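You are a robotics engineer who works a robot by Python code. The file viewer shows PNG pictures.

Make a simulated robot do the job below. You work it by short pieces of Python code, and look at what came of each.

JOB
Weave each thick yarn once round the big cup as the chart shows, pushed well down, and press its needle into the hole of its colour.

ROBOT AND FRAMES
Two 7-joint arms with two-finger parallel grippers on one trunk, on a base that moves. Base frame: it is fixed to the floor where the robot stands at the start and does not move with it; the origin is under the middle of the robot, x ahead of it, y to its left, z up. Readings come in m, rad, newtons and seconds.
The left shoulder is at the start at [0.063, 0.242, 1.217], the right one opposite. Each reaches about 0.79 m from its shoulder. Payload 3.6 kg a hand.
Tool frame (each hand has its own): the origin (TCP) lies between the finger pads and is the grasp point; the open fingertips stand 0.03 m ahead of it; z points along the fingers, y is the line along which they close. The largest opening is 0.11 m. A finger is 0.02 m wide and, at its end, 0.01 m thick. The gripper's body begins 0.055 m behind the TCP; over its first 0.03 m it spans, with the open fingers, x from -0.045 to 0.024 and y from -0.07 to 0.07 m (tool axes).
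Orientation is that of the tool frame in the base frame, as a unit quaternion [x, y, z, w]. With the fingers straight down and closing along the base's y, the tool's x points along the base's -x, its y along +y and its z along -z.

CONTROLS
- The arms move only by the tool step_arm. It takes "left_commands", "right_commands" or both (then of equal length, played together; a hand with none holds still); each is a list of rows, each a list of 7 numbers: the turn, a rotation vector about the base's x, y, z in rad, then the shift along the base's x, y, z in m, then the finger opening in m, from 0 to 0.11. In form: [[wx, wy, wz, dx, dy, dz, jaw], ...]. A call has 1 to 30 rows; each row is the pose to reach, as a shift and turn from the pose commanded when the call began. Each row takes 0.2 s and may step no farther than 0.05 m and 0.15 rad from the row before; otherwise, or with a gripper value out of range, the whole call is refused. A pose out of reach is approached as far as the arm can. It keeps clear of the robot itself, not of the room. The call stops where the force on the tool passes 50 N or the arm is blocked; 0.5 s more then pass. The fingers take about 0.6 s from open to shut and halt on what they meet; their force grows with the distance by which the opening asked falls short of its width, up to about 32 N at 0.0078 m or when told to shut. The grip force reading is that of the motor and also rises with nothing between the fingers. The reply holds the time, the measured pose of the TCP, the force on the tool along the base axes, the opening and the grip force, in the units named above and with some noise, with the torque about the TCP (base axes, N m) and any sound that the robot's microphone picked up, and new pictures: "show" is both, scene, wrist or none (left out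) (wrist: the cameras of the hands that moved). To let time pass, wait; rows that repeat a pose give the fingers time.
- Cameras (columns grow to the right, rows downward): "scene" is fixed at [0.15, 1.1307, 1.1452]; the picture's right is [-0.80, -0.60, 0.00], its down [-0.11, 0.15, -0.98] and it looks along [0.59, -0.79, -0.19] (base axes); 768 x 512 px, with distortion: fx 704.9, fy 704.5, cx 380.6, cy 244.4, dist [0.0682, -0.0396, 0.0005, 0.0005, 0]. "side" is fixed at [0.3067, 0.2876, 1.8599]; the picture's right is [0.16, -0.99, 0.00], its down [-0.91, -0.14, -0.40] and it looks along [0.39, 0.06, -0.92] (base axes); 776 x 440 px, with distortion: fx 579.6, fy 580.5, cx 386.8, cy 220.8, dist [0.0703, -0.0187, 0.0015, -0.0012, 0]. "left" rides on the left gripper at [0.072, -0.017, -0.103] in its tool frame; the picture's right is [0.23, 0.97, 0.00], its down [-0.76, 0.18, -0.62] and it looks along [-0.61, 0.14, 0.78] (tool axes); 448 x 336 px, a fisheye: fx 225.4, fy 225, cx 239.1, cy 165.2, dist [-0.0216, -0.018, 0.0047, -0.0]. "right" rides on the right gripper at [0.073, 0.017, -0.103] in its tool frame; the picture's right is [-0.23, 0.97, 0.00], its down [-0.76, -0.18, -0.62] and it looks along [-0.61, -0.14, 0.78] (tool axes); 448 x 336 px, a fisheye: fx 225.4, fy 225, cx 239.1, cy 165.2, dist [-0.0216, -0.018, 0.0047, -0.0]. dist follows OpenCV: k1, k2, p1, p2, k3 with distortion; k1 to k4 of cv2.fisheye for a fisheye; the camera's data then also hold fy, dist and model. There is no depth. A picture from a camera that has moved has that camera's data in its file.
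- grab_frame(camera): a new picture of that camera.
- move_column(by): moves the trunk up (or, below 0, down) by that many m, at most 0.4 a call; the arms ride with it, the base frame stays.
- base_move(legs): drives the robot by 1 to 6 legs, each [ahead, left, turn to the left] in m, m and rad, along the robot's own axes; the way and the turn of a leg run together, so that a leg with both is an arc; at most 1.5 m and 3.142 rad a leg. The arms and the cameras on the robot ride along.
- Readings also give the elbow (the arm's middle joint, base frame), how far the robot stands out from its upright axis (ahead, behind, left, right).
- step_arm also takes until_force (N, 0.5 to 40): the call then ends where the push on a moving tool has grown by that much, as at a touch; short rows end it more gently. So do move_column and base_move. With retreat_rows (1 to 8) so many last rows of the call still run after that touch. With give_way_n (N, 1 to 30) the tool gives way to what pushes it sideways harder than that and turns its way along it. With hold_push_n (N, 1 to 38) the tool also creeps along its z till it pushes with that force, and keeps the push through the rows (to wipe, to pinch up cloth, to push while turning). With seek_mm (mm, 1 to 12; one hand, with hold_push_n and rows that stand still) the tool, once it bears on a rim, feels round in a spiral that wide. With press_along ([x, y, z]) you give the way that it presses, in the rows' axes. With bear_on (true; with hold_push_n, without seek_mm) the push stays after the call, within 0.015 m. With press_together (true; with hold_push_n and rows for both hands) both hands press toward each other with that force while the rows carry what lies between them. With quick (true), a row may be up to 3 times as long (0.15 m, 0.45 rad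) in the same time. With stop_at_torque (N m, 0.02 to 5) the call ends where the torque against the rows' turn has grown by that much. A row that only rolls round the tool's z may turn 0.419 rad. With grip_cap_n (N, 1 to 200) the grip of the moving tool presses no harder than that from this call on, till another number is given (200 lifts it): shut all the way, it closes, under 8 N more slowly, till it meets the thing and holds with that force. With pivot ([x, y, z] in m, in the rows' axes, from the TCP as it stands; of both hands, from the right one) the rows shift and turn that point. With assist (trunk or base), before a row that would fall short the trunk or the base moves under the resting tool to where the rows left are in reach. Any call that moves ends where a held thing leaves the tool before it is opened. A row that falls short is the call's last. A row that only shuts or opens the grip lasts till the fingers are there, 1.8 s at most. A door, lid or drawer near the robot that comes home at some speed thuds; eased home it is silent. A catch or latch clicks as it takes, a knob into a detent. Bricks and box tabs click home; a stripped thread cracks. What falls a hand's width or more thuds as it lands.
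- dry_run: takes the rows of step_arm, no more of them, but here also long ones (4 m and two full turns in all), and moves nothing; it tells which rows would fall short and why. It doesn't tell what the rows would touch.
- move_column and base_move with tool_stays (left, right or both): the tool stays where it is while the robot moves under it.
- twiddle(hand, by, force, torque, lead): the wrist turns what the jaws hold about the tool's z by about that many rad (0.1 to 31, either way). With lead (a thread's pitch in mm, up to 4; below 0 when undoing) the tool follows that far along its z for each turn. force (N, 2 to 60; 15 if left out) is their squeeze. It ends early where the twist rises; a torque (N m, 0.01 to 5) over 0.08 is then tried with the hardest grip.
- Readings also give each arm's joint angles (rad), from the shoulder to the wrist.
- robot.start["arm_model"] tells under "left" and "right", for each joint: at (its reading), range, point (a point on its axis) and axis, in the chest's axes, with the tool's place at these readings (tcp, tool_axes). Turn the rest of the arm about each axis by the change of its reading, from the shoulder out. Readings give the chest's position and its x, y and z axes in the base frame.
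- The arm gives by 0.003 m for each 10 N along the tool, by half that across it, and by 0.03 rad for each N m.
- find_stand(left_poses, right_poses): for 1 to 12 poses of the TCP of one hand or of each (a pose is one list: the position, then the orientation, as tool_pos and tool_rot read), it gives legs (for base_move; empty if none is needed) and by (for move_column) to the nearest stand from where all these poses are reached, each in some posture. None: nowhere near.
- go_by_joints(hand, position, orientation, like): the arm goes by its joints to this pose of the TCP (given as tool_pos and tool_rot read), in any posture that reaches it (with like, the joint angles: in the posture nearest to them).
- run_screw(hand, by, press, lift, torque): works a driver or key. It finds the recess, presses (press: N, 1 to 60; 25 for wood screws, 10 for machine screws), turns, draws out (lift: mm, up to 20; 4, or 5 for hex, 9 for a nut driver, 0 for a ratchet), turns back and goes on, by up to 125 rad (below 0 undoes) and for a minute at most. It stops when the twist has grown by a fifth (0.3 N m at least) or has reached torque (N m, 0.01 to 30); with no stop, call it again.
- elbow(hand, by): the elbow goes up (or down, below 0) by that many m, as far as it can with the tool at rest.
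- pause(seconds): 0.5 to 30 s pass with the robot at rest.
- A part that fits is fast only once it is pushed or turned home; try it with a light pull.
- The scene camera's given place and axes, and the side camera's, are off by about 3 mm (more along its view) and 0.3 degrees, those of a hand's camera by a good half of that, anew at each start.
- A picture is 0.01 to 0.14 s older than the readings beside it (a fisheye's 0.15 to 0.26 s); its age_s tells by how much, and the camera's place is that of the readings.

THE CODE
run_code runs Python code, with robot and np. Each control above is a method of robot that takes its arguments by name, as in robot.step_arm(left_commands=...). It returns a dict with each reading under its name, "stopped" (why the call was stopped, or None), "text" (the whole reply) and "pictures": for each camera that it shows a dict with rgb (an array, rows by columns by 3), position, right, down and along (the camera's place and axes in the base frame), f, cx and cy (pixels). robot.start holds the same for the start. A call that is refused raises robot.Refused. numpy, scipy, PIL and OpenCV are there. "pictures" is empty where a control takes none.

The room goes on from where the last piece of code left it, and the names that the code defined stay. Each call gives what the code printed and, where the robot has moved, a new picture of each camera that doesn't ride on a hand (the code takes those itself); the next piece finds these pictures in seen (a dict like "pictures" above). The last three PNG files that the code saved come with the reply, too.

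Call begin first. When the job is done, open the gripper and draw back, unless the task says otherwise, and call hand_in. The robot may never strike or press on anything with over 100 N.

Request:
begin()

```text
The code runs in /workdir/runs/start0.
t: 0.0
left_tool_pos: [0.3581, 0.4166, 1.152]
left_tool_rot: [0.0, 1.0, 0.0, 0.0]
left_ft_force: [-0.4, 0.7, 0.1]
left_moment: [-0.02, 0.0, 0.01]
left_opening: 0.1099
left_gripper_force: 0.0
left_joint angles: [1.461, 1.429, -0.885, 2.033, 2.861, -2.648, 1.737]
left_elbow: [0.1318, 0.5446, 1.2178]
right_tool_pos: [0.4471, 0.0148, 1.1802]
right_tool_rot: [0.0, 1.0, 0.0, -0.001]
right_ft_force: [-0.3, 0.3, 0.7]
right_moment: [0.0, -0.02, 0.0]
right_opening: 0.1099
right_gripper_force: 0.1
right_joint angles: [2.155, 0.136, -1.682, 1.463, -1.731, 1.923, -2.461]
right_elbow: [0.3438, -0.2545, 1.3504]
trunk travel left (down, up): [-0.332, 0.431]
robot x, y, heading: [0.0002, 0.0017, -0.004]
stands out: [0.505, 0.27, 0.616, 0.316]
chest position: [0.044, 0.0012, 1.2202]
chest axes: [[0.9927, 0.0, -0.1207], [0.0, 1.0, -0.0002], [0.1207, 0.0002, 0.9927]]
at 0 s; pictures: scene, side
```

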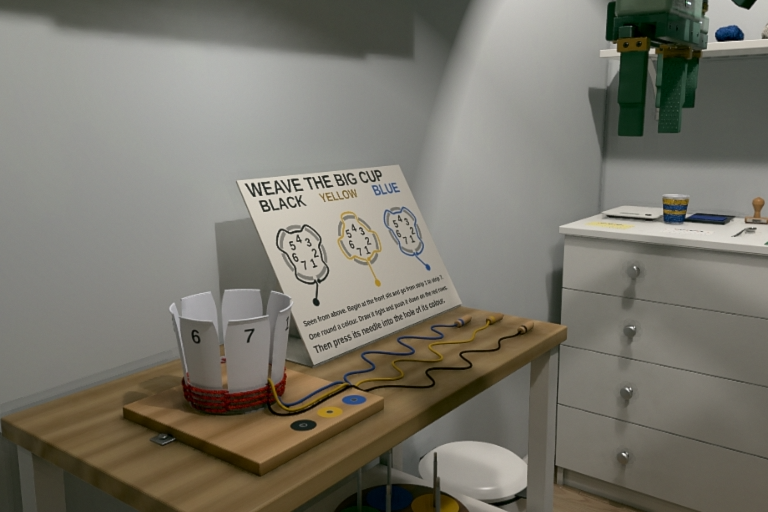

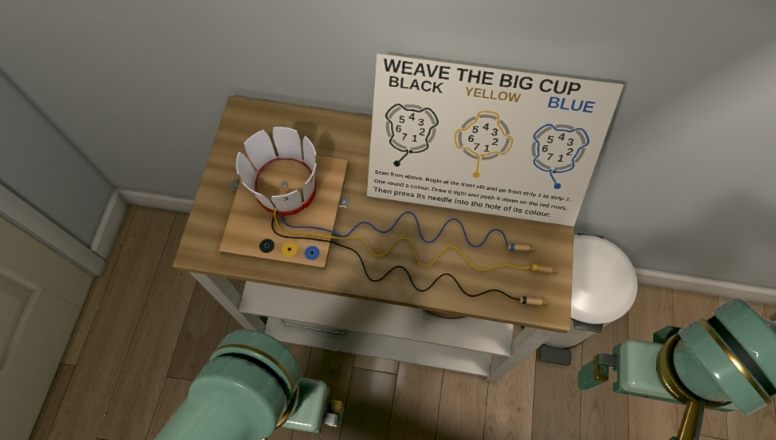

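```python
from PIL import Image
import cv2
print(robot.start.keys())
P=robot.start['pictures']
for k,v in P.items():
    print(k,{a:(b if a!='rgb' else b.shape) for a,b in v.items()})
def crop(p,box,s,name):
    im=Image.fromarray(p['rgb']).crop(box)
    im=im.resize((int(im.width*s),int(im.height*s)),Image.LANCZOS); im.save(name)
crop(P['side'],(360,45,635,235),4,'a.png')
crop(P['side'],(200,110,400,290),5,'b.png')
crop(P['scene'],(110,270,410,490),4,'c.png')
print(robot.start['arm_model'])
```

```text
dict_keys(['stopped', 'text', 't', 'left_tool_pos', 'left_tool_rot', 'left_ft_force', 'left_moment', 'left_opening', 'left_gripper_force', 'left_joint angles', 'left_elbow', 'right_tool_pos', 'right_tool_rot', 'right_ft_force', 'right_moment', 'right_opening', 'right_gripper_force', 'right_joint angles', 'right_elbow', 'trunk travel left (down, up)', 'robot x, y, heading', 'stands out', 'chest position', 'chest axes', 'pictures', 'arm_model'])
scene {'position': array([0.15  , 1.1307, 1.1452]), 'right': array([-0.7991, -0.6012,  0.    ]), 'down': array([-0.112 ,  0.1489, -0.9825]), 'along': array([ 0.5907, -0.7851, -0.1863]), 'f': 704.9, 'cx': 380.6, 'cy': 244.4, 'fy': 704.5, 'dist': array([ 0.0682, -0.0396,  0.0005,  0.0005,  0.    ]), 'model': 'radial', 'age_s': 0.086, 'rgb': (512, 768, 3)}
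right {'position': array([0.3733, 0.0321, 1.2828]), 'right': array([2.257e-01, 9.742e-01, 4.000e-04]), 'down': array([ 0.7631, -0.177 ,  0.6216]), 'along': array([ 0.6057, -0.14  , -0.7833]), 'f': 225.4, 'cx': 239.1, 'cy': 165.2, 'fy': 225.0, 'dist': array([-0.0216, -0.018 ,  0.0047, -0.    ]), 'model': 'fisheye', 'age_s': 0.248, 'rgb': (336, 448, 3)}
left {'position': array([0.2875, 0.3994, 1.2551]), 'right': array([-0.2274,  0.9739, -0.0014]), 'down': array([0.7617, 0.1787, 0.6228]), 'along': array([ 0.6067,  0.1406, -0.7824]), 'f': 225.4, 'cx': 239.1, 'cy': 165.2, 'fy': 225.0, 'dist': array([-0.0216, -0.018 ,  0.0047, -0.    ]), 'model': 'fisheye', 'age_s': 0.2, 'rgb': (336, 448, 3)}
side {'position': array([0.3067, 0.2876, 1.8599]), 'right': array([ 0.1569, -0.9876,  0.    ]), 'down': array([-0.9058, -0.1439, -0.3984]), 'along': array([ 0.3935,  0.0625, -0.9172]), 'f': 579.6, 'cx': 386.8, 'cy': 220.8, 'fy': 580.5, 'dist': array([ 0.0703, -0.0187,  0.0015, -0.0012,  0.    ]), 'model': 'radial', 'age_s': 0.106, 'rgb': (440, 776, 3)}
{'left': {'at': [1.46067, 1.42925, -0.88418, 2.03313, 2.8599, -2.64732, 1.73695], 'range': [[-1.15192, 2.96706], [-0.40143, 2.56563], [-2.56563, 2.56563], [0.03491, 2.51327], [-2.86234, 2.86234], [-2.86234, 2.86234], [-3.00197, 3.00197]], 'point': [[0.0194, 0.1734, 0.0002], [0.0194, 0.2415, 0.0003], [0.0325, 0.3341, -0.0012], [0.0874, 0.5472, 0.0114], [0.1645, 0.5219, 0.0638], [0.2979, 0.4163, 0.1609], [0.3045, 0.4163, 0.1063]], 'axis': [[0.0, -1.0, -0.0002], [0.1094, -0.0002, 0.994], [-0.1402, -0.99, 0.0152], [0.5392, -0.0892, -0.8374], [-0.6807, 0.5392, -0.4958], [-0.9084, 0.1424, 0.3932], [-0.1209, -0.0001, 0.9927]], 'slides': [False, False, False, False, False, False, False], 'tcp': [0.3208, 0.4163, -0.0277], 'tool_axes': [[-0.9927, -0.0008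, -0.1209], [-0.0008, 1.0, 0.0], [0.1209, 0.0001, -0.9927]]}, 'right': {'at': [2.15548, 0.13631, -1.68197, 1.46311, -1.73154, 1.92423, -2.46144], 'range': [[-1.15192, 2.96706], [-0.40143, 2.56563], [-2.56563, 2.56563], [0.03491, 2.51327], [-2.86234, 2.86234], [-2.86234, 2.86234], [-3.00197, 3.00197]], 'point': [[0.0194, -0.1739, 0.0002], [0.0194, -0.242, 0.0002], [0.0967, -0.2547, 0.0514], [0.2822, -0.2557, 0.1703], [0.3297, -0.1739, 0.1901], [0.3809, 0.015, 0.1981], [0.3875, 0.015, 0.1435]], 'axis': [[0.0, -1.0, -0.0002], [0.5523, 0.0002, -0.8337], [0.8259, -0.136, 0.5471], [-0.5363, 0.1097, 0.8369], [0.2616, 0.9643, 0.0413], [-0.4808, 0.6731, -0.5619], [0.1203, 0.0002, -0.9927]], 'slides': [False, False, False, False, False, False, False], 'tcp': [0.4037, 0.015, 0.0095], 'tool_axes': [[-0.9927, -0.0005, -0.1203], [-0.0005, 1.0, 0.0002], [0.1203, 0.0002, -0.9927]]}}
at 0 s; pictures: a.png, b.png, c.png
```

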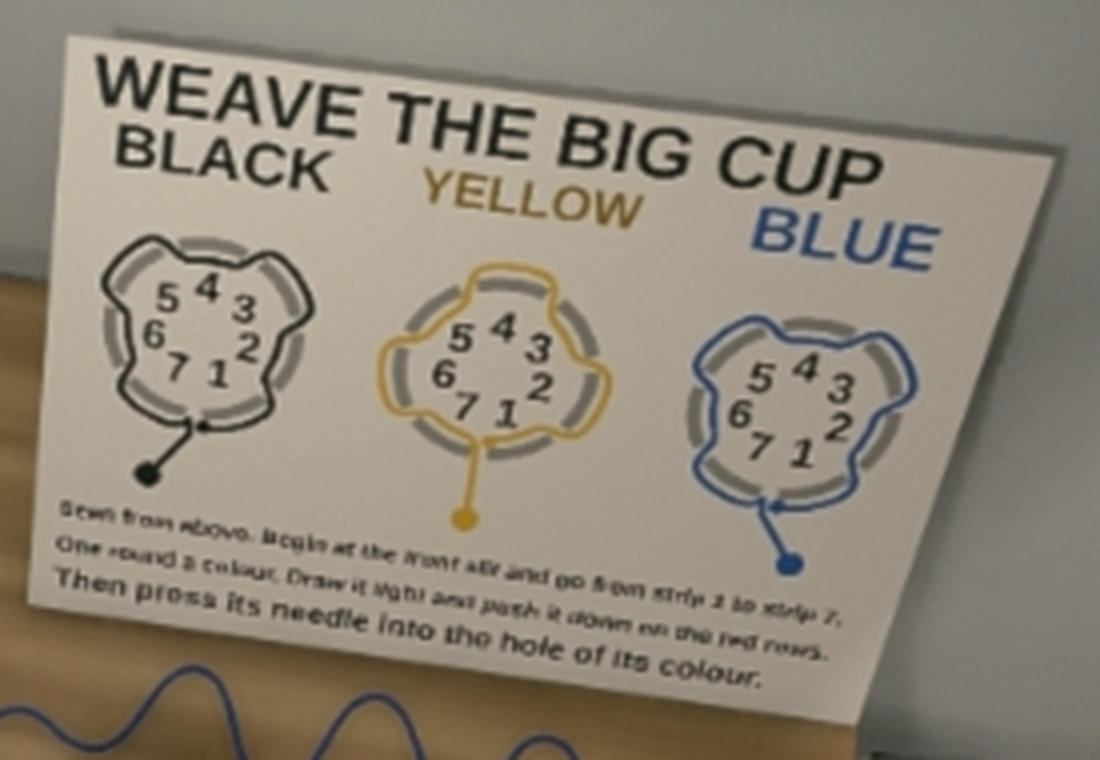

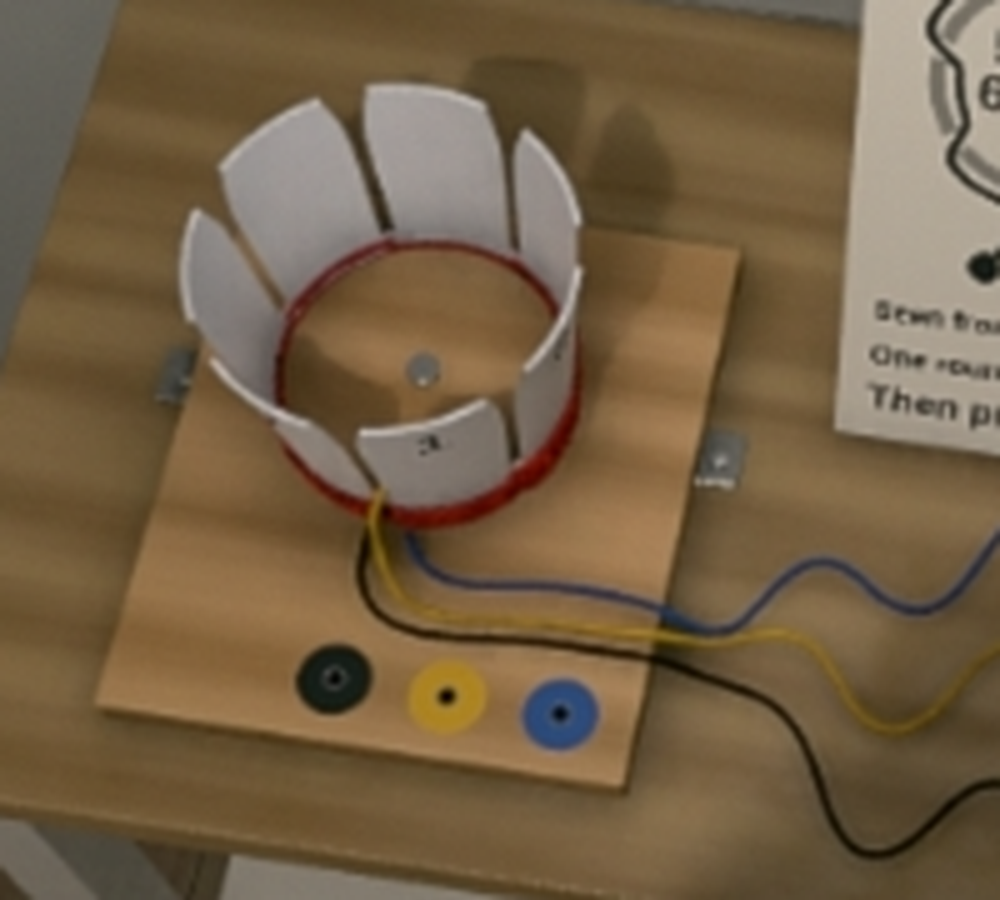

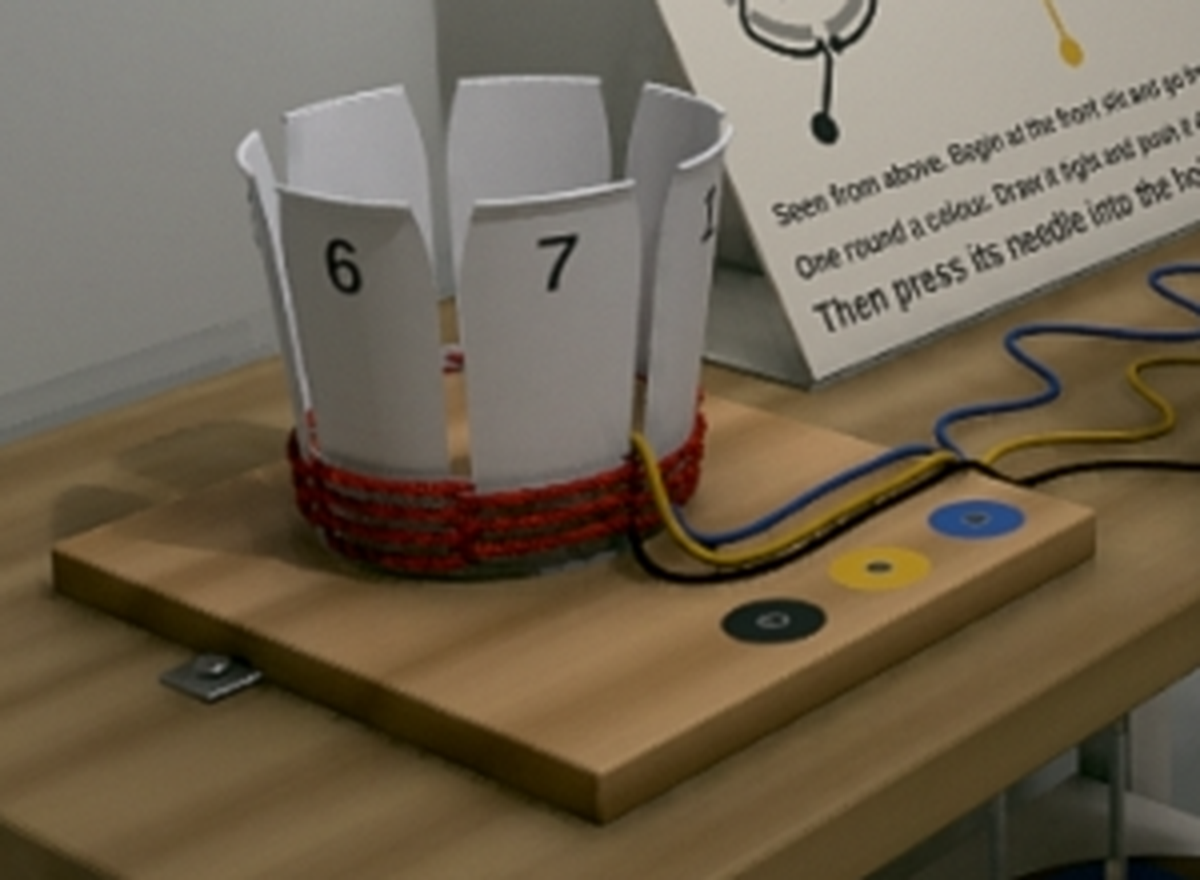

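```python
from scipy.spatial.transform import Rotation as Rot
def Kof(p): return np.array([[p['f'],0,p['cx']],[0,p['fy'],p['cy']],[0,0,1.]])
def ray(p,uv):
    pt=np.array(uv,float).reshape(-1,1,2)
    if p['model']=='fisheye':
        n=cv2.fisheye.undistortPoints(pt,Kof(p),np.array(p['dist'],float).reshape(4,1))
    else:
        n=cv2.undistortPoints(pt,Kof(p),np.array(p['dist'],float))
    n=n.reshape(-1,2)
    d=n[:,:1]*p['right']+n[:,1:]*p['down']+p['along']
    d/=np.linalg.norm(d,axis=1,keepdims=True)
    return d[0] if np.ndim(uv)==1 else d
def proj(p,X):
    X=np.array(X,float); s=X.ndim==1
    X=X.reshape(-1,3)-p['position']
    C=np.stack([X@p['right'],X@p['down'],X@p['along']],1)
    if p['model']=='fisheye':
        r=np.hypot(C[:,0],C[:,1]); th=np.arctan2(r,C[:,2]); k=p['dist']
        td=th*(1+k[0]*th**2+k[1]*th**4+k[2]*th**6+k[3]*th**8)
        uv=np.stack([p['f']*td*C[:,0]/np.maximum(r,1e-9)+p['cx'],p['fy']*td*C[:,1]/np.maximum(r,1e-9)+p['cy']],1)
    else:
        uv=cv2.projectPoints(C.reshape(-1,1,3),np.zeros(3),np.zeros(3),Kof(p),np.array(p['dist'],float))[0].reshape(-1,2)
    return uv[0] if s else uv
def tri(obs):
    A=np.zeros((3,3));b=np.zeros(3)
    for p,uv in obs:
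        d=ray(p,uv);M=np.eye(3)-np.outer(d,d);A+=M;b+=M@p['position']
    X=np.linalg.solve(A,b)
    return X,[round(float(np.linalg.norm(proj(p,X)-uv)),1) for p,uv in obs]
def onz(p,uv,z):
    d=ray(p,uv);return p['position']+d*(z-p['position'][2])/d[2]
np.set_printoptions(precision=4,suppress=True,linewidth=150)
S=P['scene'];D=P['side']
def sc(x,y): return (110+x/4-0.375,270+y/4-0.375)
def sd(x,y): return (200+x/5-0.4,110+y/5-0.4)
for n,a,b in [('black',(773,621),(335,678)),('yellow',(879,568),(447,696)),('blue',(977,519),(561,713)),
  ('boardFL',(602,773),(98,706)),('boardFR',(1094,510),(626,788)),('7R',(634,183),(308,424)),('7L',(474,205),(212,360)),('6R',(408,204),(188,320)),('6L',(277,186),(195,211)),('1L',(680,168),(360,433)),('anchor',(636,437),(380,493))]:
    print(n,tri([(S,sc(*a)),(D,sd(*b))]))
for n,a,b in [('bluen',(461,322),(520,247)),('yn',(494,318),(543,268)),('bn',(525,329),(531,301))]:
    print(n,tri([(S,a),(D,b)]))
Image.fromarray(np.hstack([P['left']['rgb'],P['right']['rgb']])).resize((1792,672),Image.LANCZOS).save('a.png')
crop(S,(400,290,570,380),7,'b.png')
crop(D,(470,215,580,325),8,'c.png')
```

```text
black (array([0.6739, 0.5837, 0.7947]), [1.5, 0.8])
yellow (array([0.6732, 0.5389, 0.7948]), [1.4, 0.9])
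blue (array([0.673 , 0.4934, 0.7947]), [1.6, 1.0])
boardFL (array([0.6492, 0.6721, 0.7937]), [1.1, 0.6])
boardFR (array([0.6487, 0.4633, 0.793 ]), [0.3, 0.2])
7R (array([0.7264, 0.583 , 0.9142]), [1.8, 1.1])
7L (array([0.7469, 0.624 , 0.9138]), [1.3, 0.8])
6R (array([0.7607, 0.6362, 0.9147]), [1.7, 1.0])
6L (array([0.806 , 0.6455, 0.9142]), [1.6, 1.0])
1L (array([0.7262, 0.5641, 0.9141]), [1.4, 0.9])
anchor (array([0.7382, 0.5741, 0.8318]), [1.9, 1.2])
bluen (array([0.7556, 0.0909, 0.7797]), [0.1, 0.1])
yn (array([0.7166, 0.0445, 0.7833]), [0.6, 0.5])
bn (array([0.6478, 0.0634, 0.7809]), [0.5, 0.4])
at 0 s; pictures: a.png, b.png, c.png
```

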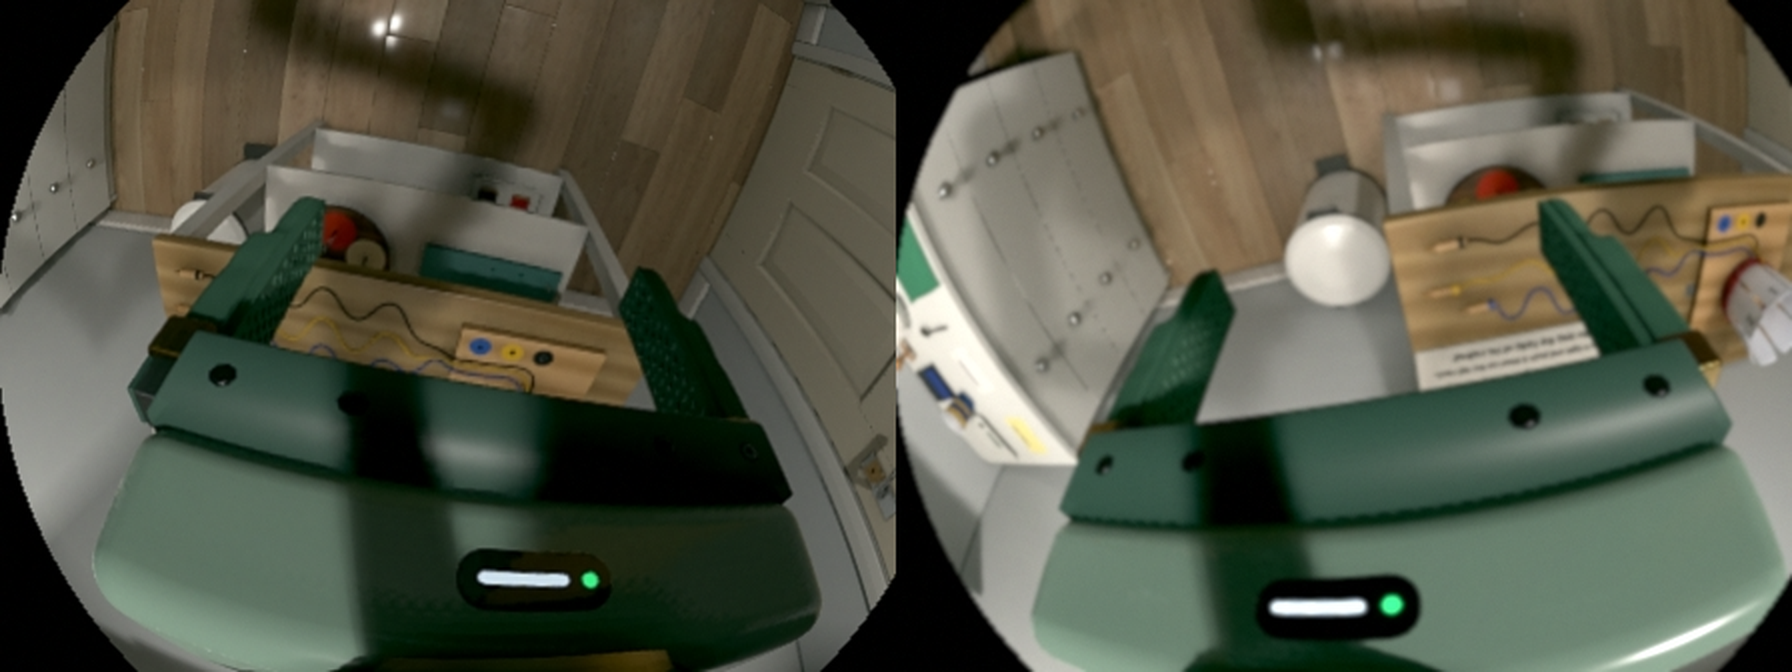

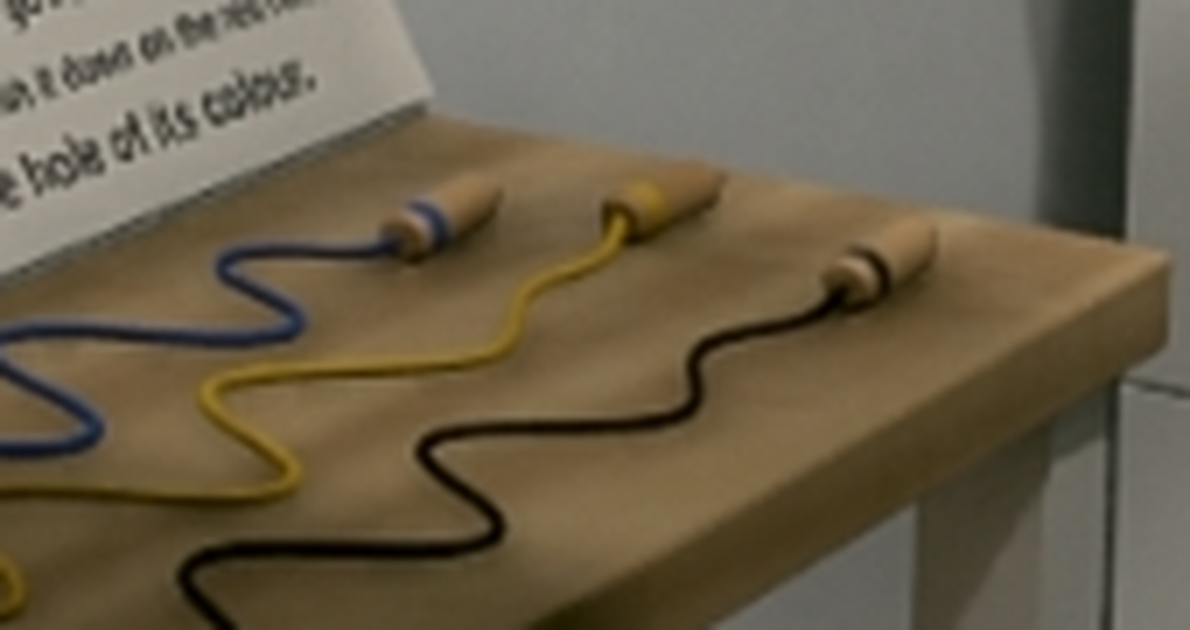

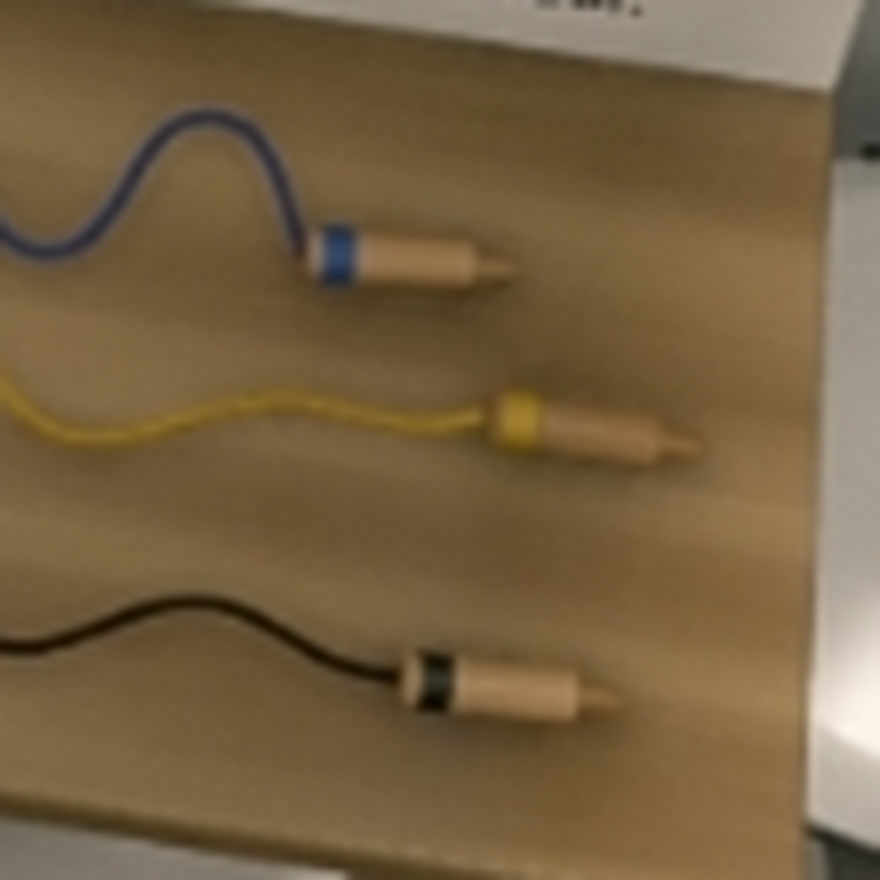

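```python
import time
for n,a,b in [('chartTL',(237,180),(377,54)),('chartTR',(399,165),(624,84)),('chartBL',(313,365),(367,196)),('chartBR',(462,305),(574,226)),('tableFR',(567,326),(571,333)),('tableBL',(1,419),(229,96))]:
    print(n,tri([(S,a),(D,b)]))
print('tableFL',onz(D,(173,267),0.774))
for uv in [(118,190),(190,203),(640,277),(770,297),(95,255),(20,380)]:
    print(uv,onz(D,uv,0.08),onz(D,uv,0.0))
def avg(cam,n=6):
    fr=[robot.grab_frame(camera=cam) for i in range(n)]
    ps=[f['pictures'][cam] for f in fr]
    p=dict(ps[-1]); p['rgb']=np.mean([q['rgb'].astype(float) for q in ps],0).round().astype(np.uint8)
    return p
t=time.time()
S=avg('scene');D=avg('side');print(time.time()-t)
crop(S,(240,360,330,430),12,'a.png')
# top-down rectified
def rect(p,z,x0,x1,y0,y1,res):
    xs=np.arange(x1,x0,-res);ys=np.arange(y1,y0,-res)
    Y,X=np.meshgrid(ys,xs)
    uv=proj(p,np.stack([X.ravel(),Y.ravel(),np.full(X.size,z)],1)).astype(np.float32).reshape(X.shape+(2,))
    return cv2.remap(p['rgb'],uv[...,0],uv[...,1],cv2.INTER_CUBIC)
Image.fromarray(rect(D,0.777,0.55,1.05,-0.1,0.8,0.0007)).save('b.png')
crop(S,(230,155,470,375),5,'c.png')
```

```text
chartTL (array([0.9663, 0.4088, 1.0427]), [1.1, 1.0])
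chartTR (array([ 0.9686, -0.0148,  1.04  ]), [1.1, 1.3])
chartBL (array([0.8168, 0.4096, 0.7818]), [0.8, 0.5])
chartBR (array([ 0.8172, -0.0139,  0.7774]), [1.1, 1.0])
tableFR (array([ 0.6027, -0.0136,  0.7751]), [1.0, 0.9])
tableBL (array([1.0148, 0.7549, 0.7743]), [2.1, 1.2])
tableFL [0.6102 0.7588 0.774 ]
(118, 190) [1.0405 1.3225 0.08  ] [ 1.0734  1.369  -0.    ]
(190, 203) [1.0312 1.0729 0.08  ] [1.0638 1.1081 0.    ]
(640, 277) [ 1.0053 -0.4161  0.08  ] [ 1.0367 -0.4477  0.    ]
(770, 297) [ 1.0043 -0.8026  0.08  ] [ 1.0357 -0.8517  0.    ]
(95, 255) [0.8062 1.3148 0.08  ] [0.8286 1.3609 0.    ]
(20, 380) [0.4052 1.3847 0.08  ] [0.4096 1.434  0.    ]
9.87413740158081
at 0 s; pictures: a.png, b.png, c.png
```

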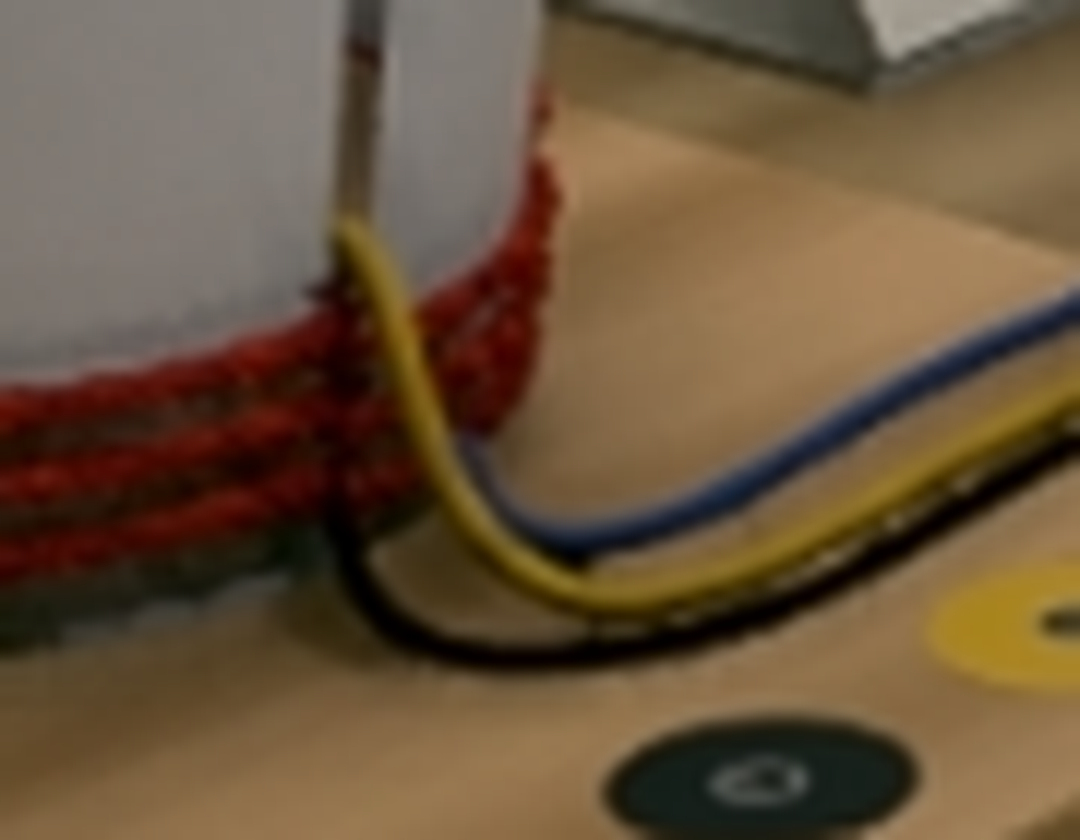

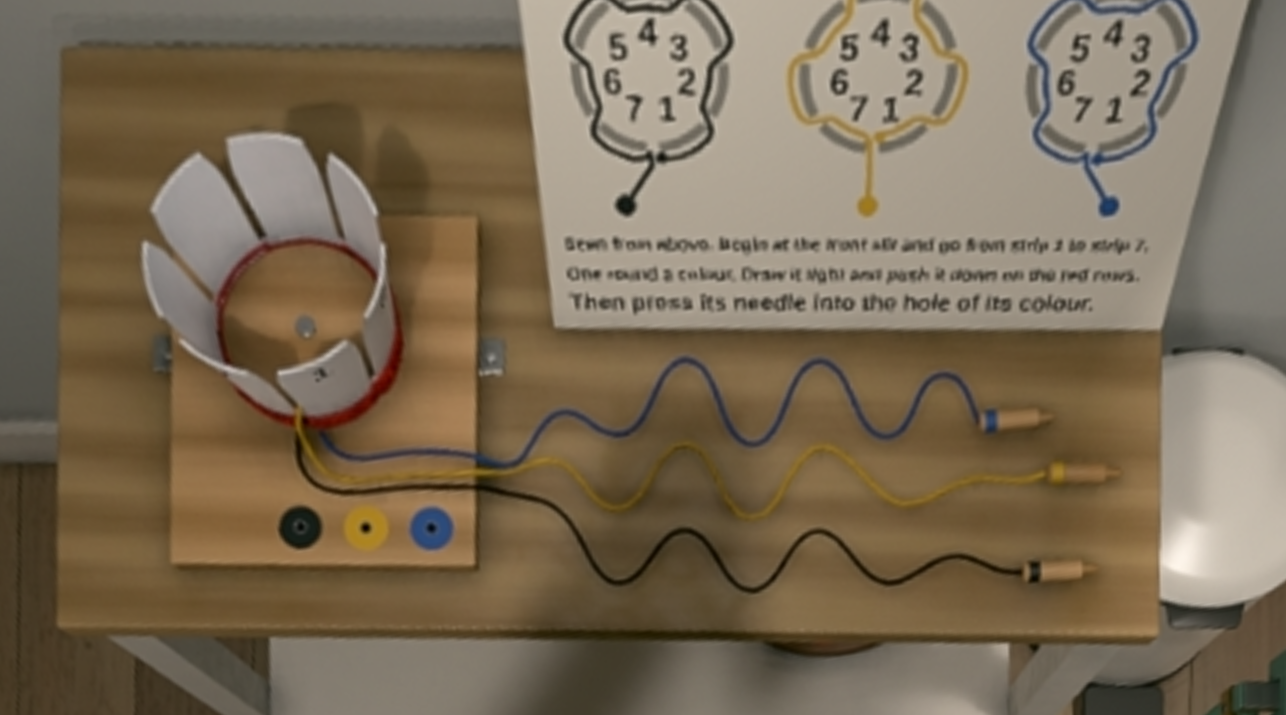

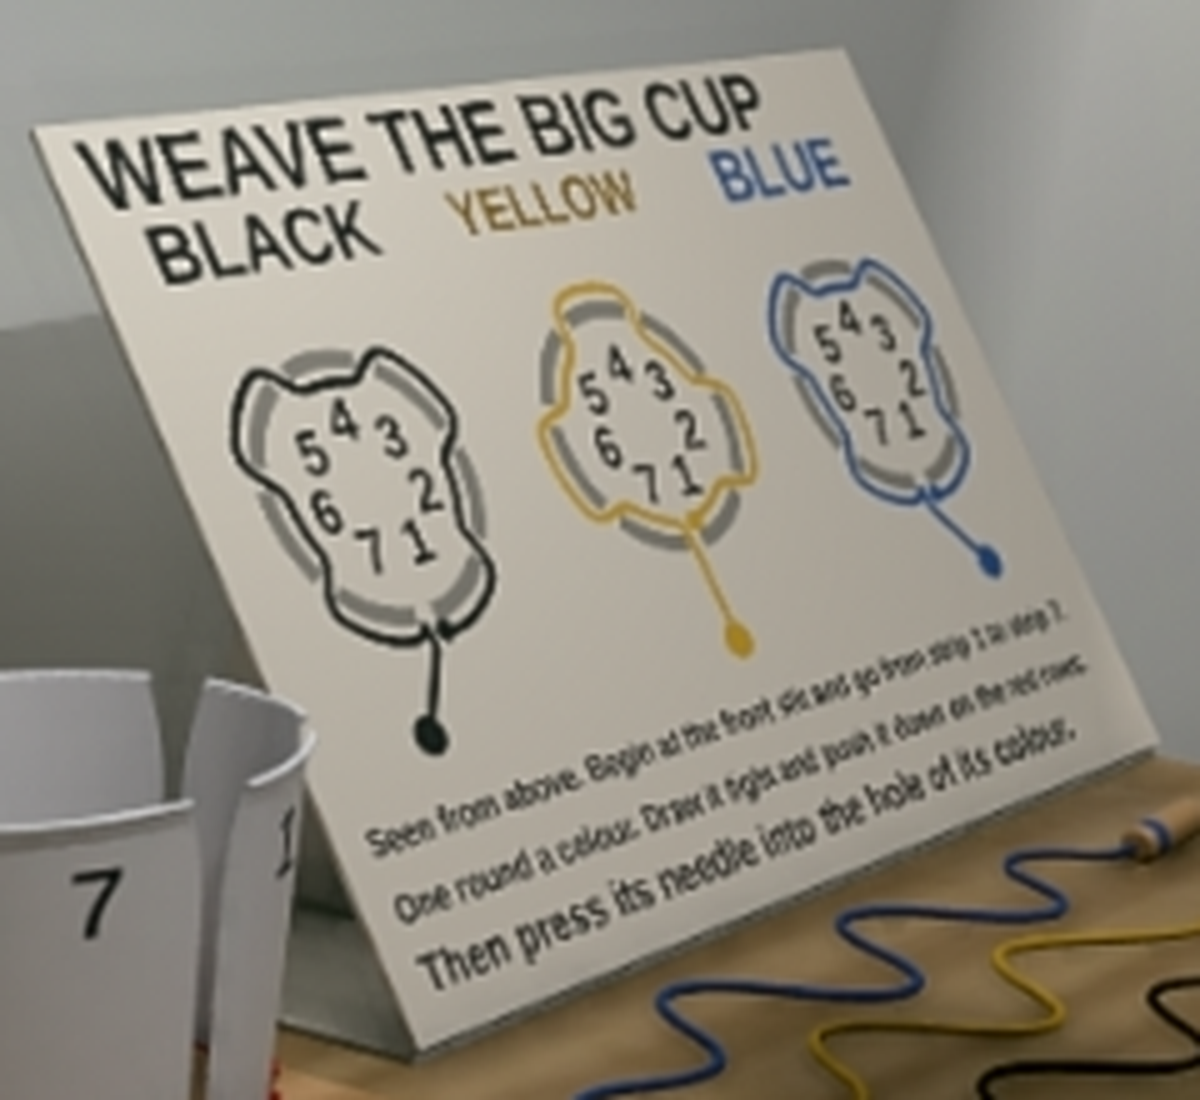

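```python
last=robot.start
def upd(r):
    global last
    last=r; return r
def pose(h): return np.array(last[h+'_tool_pos']),Rot.from_quat(last[h+'_tool_rot'])
def mkR(z,x):
    z=np.array(z,float);z/=np.linalg.norm(z);x=np.array(x,float);x=x-z*(x@z);x/=np.linalg.norm(x)
    return Rot.from_matrix(np.stack([x,np.cross(z,x),z],1))
JAW={'left':0.11,'right':0.11}
def rows_to(h,wps,step=0.03,rstep=0.12,start=None):
    # wps: list of (pos,R or None); returns absolute poses
    p,R=start or pose(h); out=[]
    for q,Q in wps:
        q=p if q is None else np.array(q,float); Q=R if Q is None else Q
        rv=(Q*R.inv()).as_rotvec()
        n=max(1,int(np.ceil(max(np.linalg.norm(q-p)/step,np.linalg.norm(rv)/rstep))))
        for i in range(1,n+1): out.append((p+(q-p)*i/n,Rot.from_rotvec(rv*i/n)*R))
        p,R=q,Q
    return out
def rel(h,ab,jaw=None):
    p,R=pose(h); j=JAW[h] if jaw is None else jaw
    return [list((Q*R.inv()).as_rotvec())+list(q-p)+[j] for q,Q in ab]
def st(h):
    p,R=pose(h)
    print(h,'t',last['t'],'p',p,'z',R.apply([0,0,1]).round(2),'x',R.apply([1,0,0]).round(2),'F',last[h+'_ft_force'],'open',last[h+'_opening'],'gf',last[h+'_gripper_force'],'q',np.round(last[h+'_joint angles'],2),'el',np.round(last[h+'_elbow'],2),'STOP' if last['stopped'] else '',last['stopped'] or '')
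    for l in last['text'].split('\n'):
        if any(w in l.lower() for w in ['sound','short','thud','click','heard']): print('  >>',l)
def path(h,wps,step=0.03,rstep=0.12,jaw=None,quiet=False,**kw):
    if jaw is not None: JAW[h]=jaw
    ab=rows_to(h,wps,step,rstep)
    for i in range(0,len(ab),30):
        r=upd(robot.step_arm(**{h+'_commands':rel(h,ab[i:i+30])},**kw))
        if r['stopped']: break
    if not quiet or last['stopped']: st(h)
    return last
def go(h,p=None,R=None,**kw): return path(h,[(p,R)],**kw)
def dry(h,wps):
    ab=rows_to(h,wps,0.1,0.4)
    r=robot.dry_run(**{h+'_commands':rel(h,ab[:30])}); print(len(ab),r['text'])
def grip(h,j,n=1,**kw):
    JAW[h]=j; upd(robot.step_arm(**{h+'_commands':[[0,0,0,0,0,0,j]]*n},**kw)); st(h)
def cam(c): return robot.grab_frame(camera=c)['pictures'][c]
def PL(p,R): return list(map(float,p))+list(map(float,R.as_quat()))
s=np.sqrt(.5)
Rpick=mkR([0,-s,-s],[0,-s,s]); Rins=mkR([s,0,-s],[-s,0,-s]); Rw=mkR([s,0,-s],[s,0,s]); Rdown=mkR([0,0,-1],[-1,0,0])
print(robot.find_stand(left_poses=[PL([0.648,0.075,0.80],Rpick),PL([0.755,0.1,0.80],Rpick),PL([0.717,0.06,0.80],Rpick)])['text'])
print(robot.find_stand(left_poses=[PL([0.8,0.5,1.5],Rw),PL([0.92,0.57,1.3],Rw),PL([0.66,0.58,0.83],Rins),PL([0.66,0.49,0.83],Rins)])['text'])
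r=upd(robot.base_move(legs=[[0.15,0.3,0]]));print(r['text'])
```

```text
legs: [[0.15, 0.0, 0.0]]
by: -0.2
legs: [[0.3, 0.225, 0.0]]
by: 0.1
t: 2.5
left_tool_pos: [0.509, 0.7156, 1.1528]
left_tool_rot: [0.0, 1.0, 0.0, 0.0]
left_ft_force: [0.5, -0.2, 0.4]
left_moment: [0.02, 0.02, -0.01]
left_opening: 0.1099
left_gripper_force: 0.0
left_joint angles: [1.463, 1.429, -0.885, 2.032, 2.862, -2.649, 1.738]
left_elbow: [0.2797, 0.8464, 1.2192]
right_tool_pos: [0.5961, 0.313, 1.1804]
right_tool_rot: [0.0, 1.0, 0.0, 0.0]
right_ft_force: [0.0, -0.5, 0.9]
right_moment: [-0.01, 0.01, 0.02]
right_opening: 0.1099
right_gripper_force: 0.1
right_joint angles: [2.155, 0.136, -1.682, 1.463, -1.731, 1.925, -2.463]
right_elbow: [0.4953, 0.0431, 1.3553]
trunk travel left (down, up): [-0.332, 0.431]
robot x, y, heading: [0.1496, 0.2973, -0.001]
stands out: [0.504, 0.324, 0.615, 0.317]
chest position: [0.1924, 0.2981, 1.2186]
chest axes: [[0.9928, 0.0, -0.1201], [0.0001, 1.0, 0.0007], [0.1201, -0.0007, 0.9928]]
at 2 s; pictures: scene, side
```

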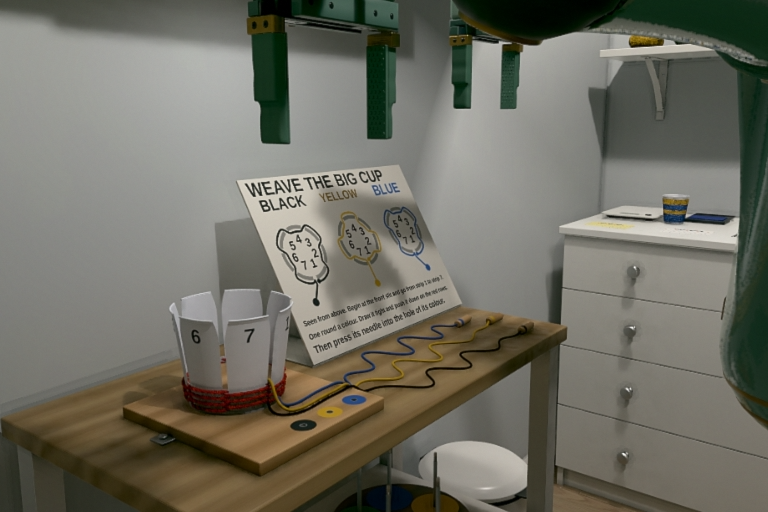

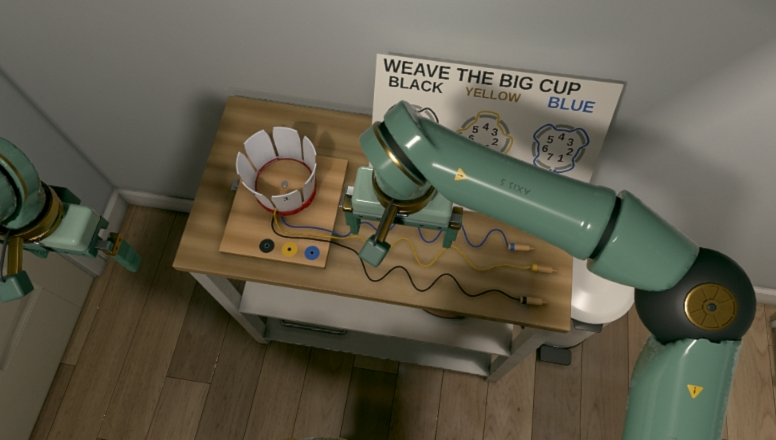

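```python
go('right',[0.5,-0.12,1.18])
dry('left',[([0.66,0.6,1.0],Rins)])
dry('left',[([0.66,0.6,1.0],Rins),([0.70,0.57,0.96],mkR([0.5,0,-.87],[-1,0,0]))])
```

```text
right t 5.9 p [ 0.517  -0.0363  1.1819] z [ 0.  0. -1.] x [-1.  0.  0.] F [0.8, 1.0, 0.5] open 0.1099 gf 0.1 q [ 2.92  1.1  -2.49  2.09 -1.67  1.91 -3.01] el [ 0.29 -0.21  1.36]  
  >> right hand out of reach, approached as far as the arm can: row 13 (row 13: joint 1, 7 at its end (1 is at the shoulder); short by 0.025 m and 0.0 rad)
3 every row is in reach
4 every row is in reach
at 6 s; pictures: scene, side
```

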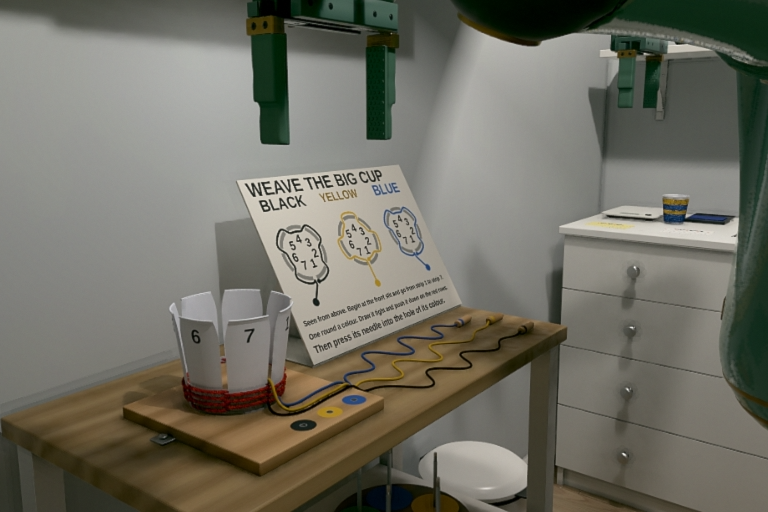

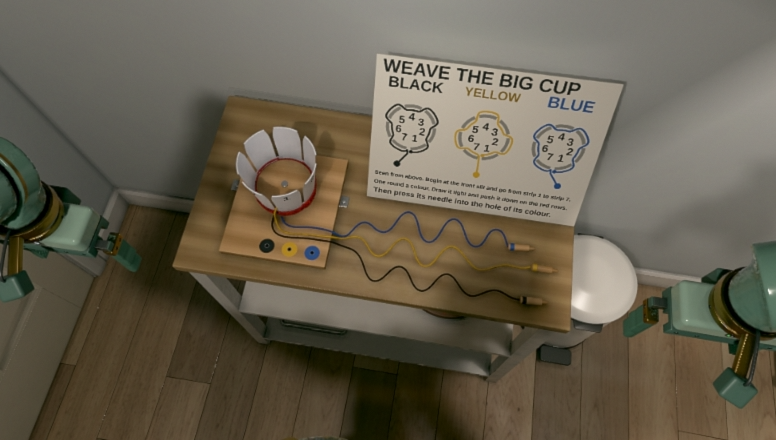

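```python
def show(ps,name,s=2.5):
    ims=[np.array(Image.fromarray(p['rgb']).resize((int(p['rgb'].shape[1]*s),int(p['rgb'].shape[0]*s)),Image.LANCZOS)) for p in ps]
    Image.fromarray(np.hstack(ims)).save(name)
V=[]
go('left',[0.68,0.6,1.02],mkR([0.5,0,-.87],[-1,0,0]))
go('left',[0.76,0.57,1.0],mkR([0.35,0,-.94],[-1,0,0]))
V.append(avg('left',3))
show(V[-1:],'a.png',3)
go('left',[0.80,0.57,1.0],mkR([0.2,0,-.98],[-1,0,0]))
V.append(avg('left',3))
show(V[-1:],'b.png',3)
```

```text
left t 8.1 p [0.6782 0.6004 1.0201] z [ 0.49  0.   -0.87] x [-0.87  0.   -0.49] F [0.4, 0.2, -0.2] open 0.1099 gf 0.1 q [ 0.99  0.96 -0.79  1.98  1.48 -1.82  1.35] el [0.38 0.78 1.11]  
left t 9.2 p [0.7609 0.5694 0.9986] z [ 0.35 -0.01 -0.94] x [-0.94 -0.   -0.35] F [-0.4, 0.7, 0.9] open 0.1099 gf 0.0 q [ 1.18  0.64 -0.87  1.47  1.53 -1.91  1.19] el [0.45 0.71 1.1 ]  
left t 10.1 p [0.8003 0.5711 1.0001] z [ 0.2   0.01 -0.98] x [-0.98  0.   -0.2 ] F [0.0, 0.4, -0.3] open 0.1099 gf 0.0 q [ 1.34  0.45 -0.9   1.02  1.59 -2.    1.04] el [0.49 0.65 1.13]
at 10 s; pictures: scene, side, a.png, b.png
```

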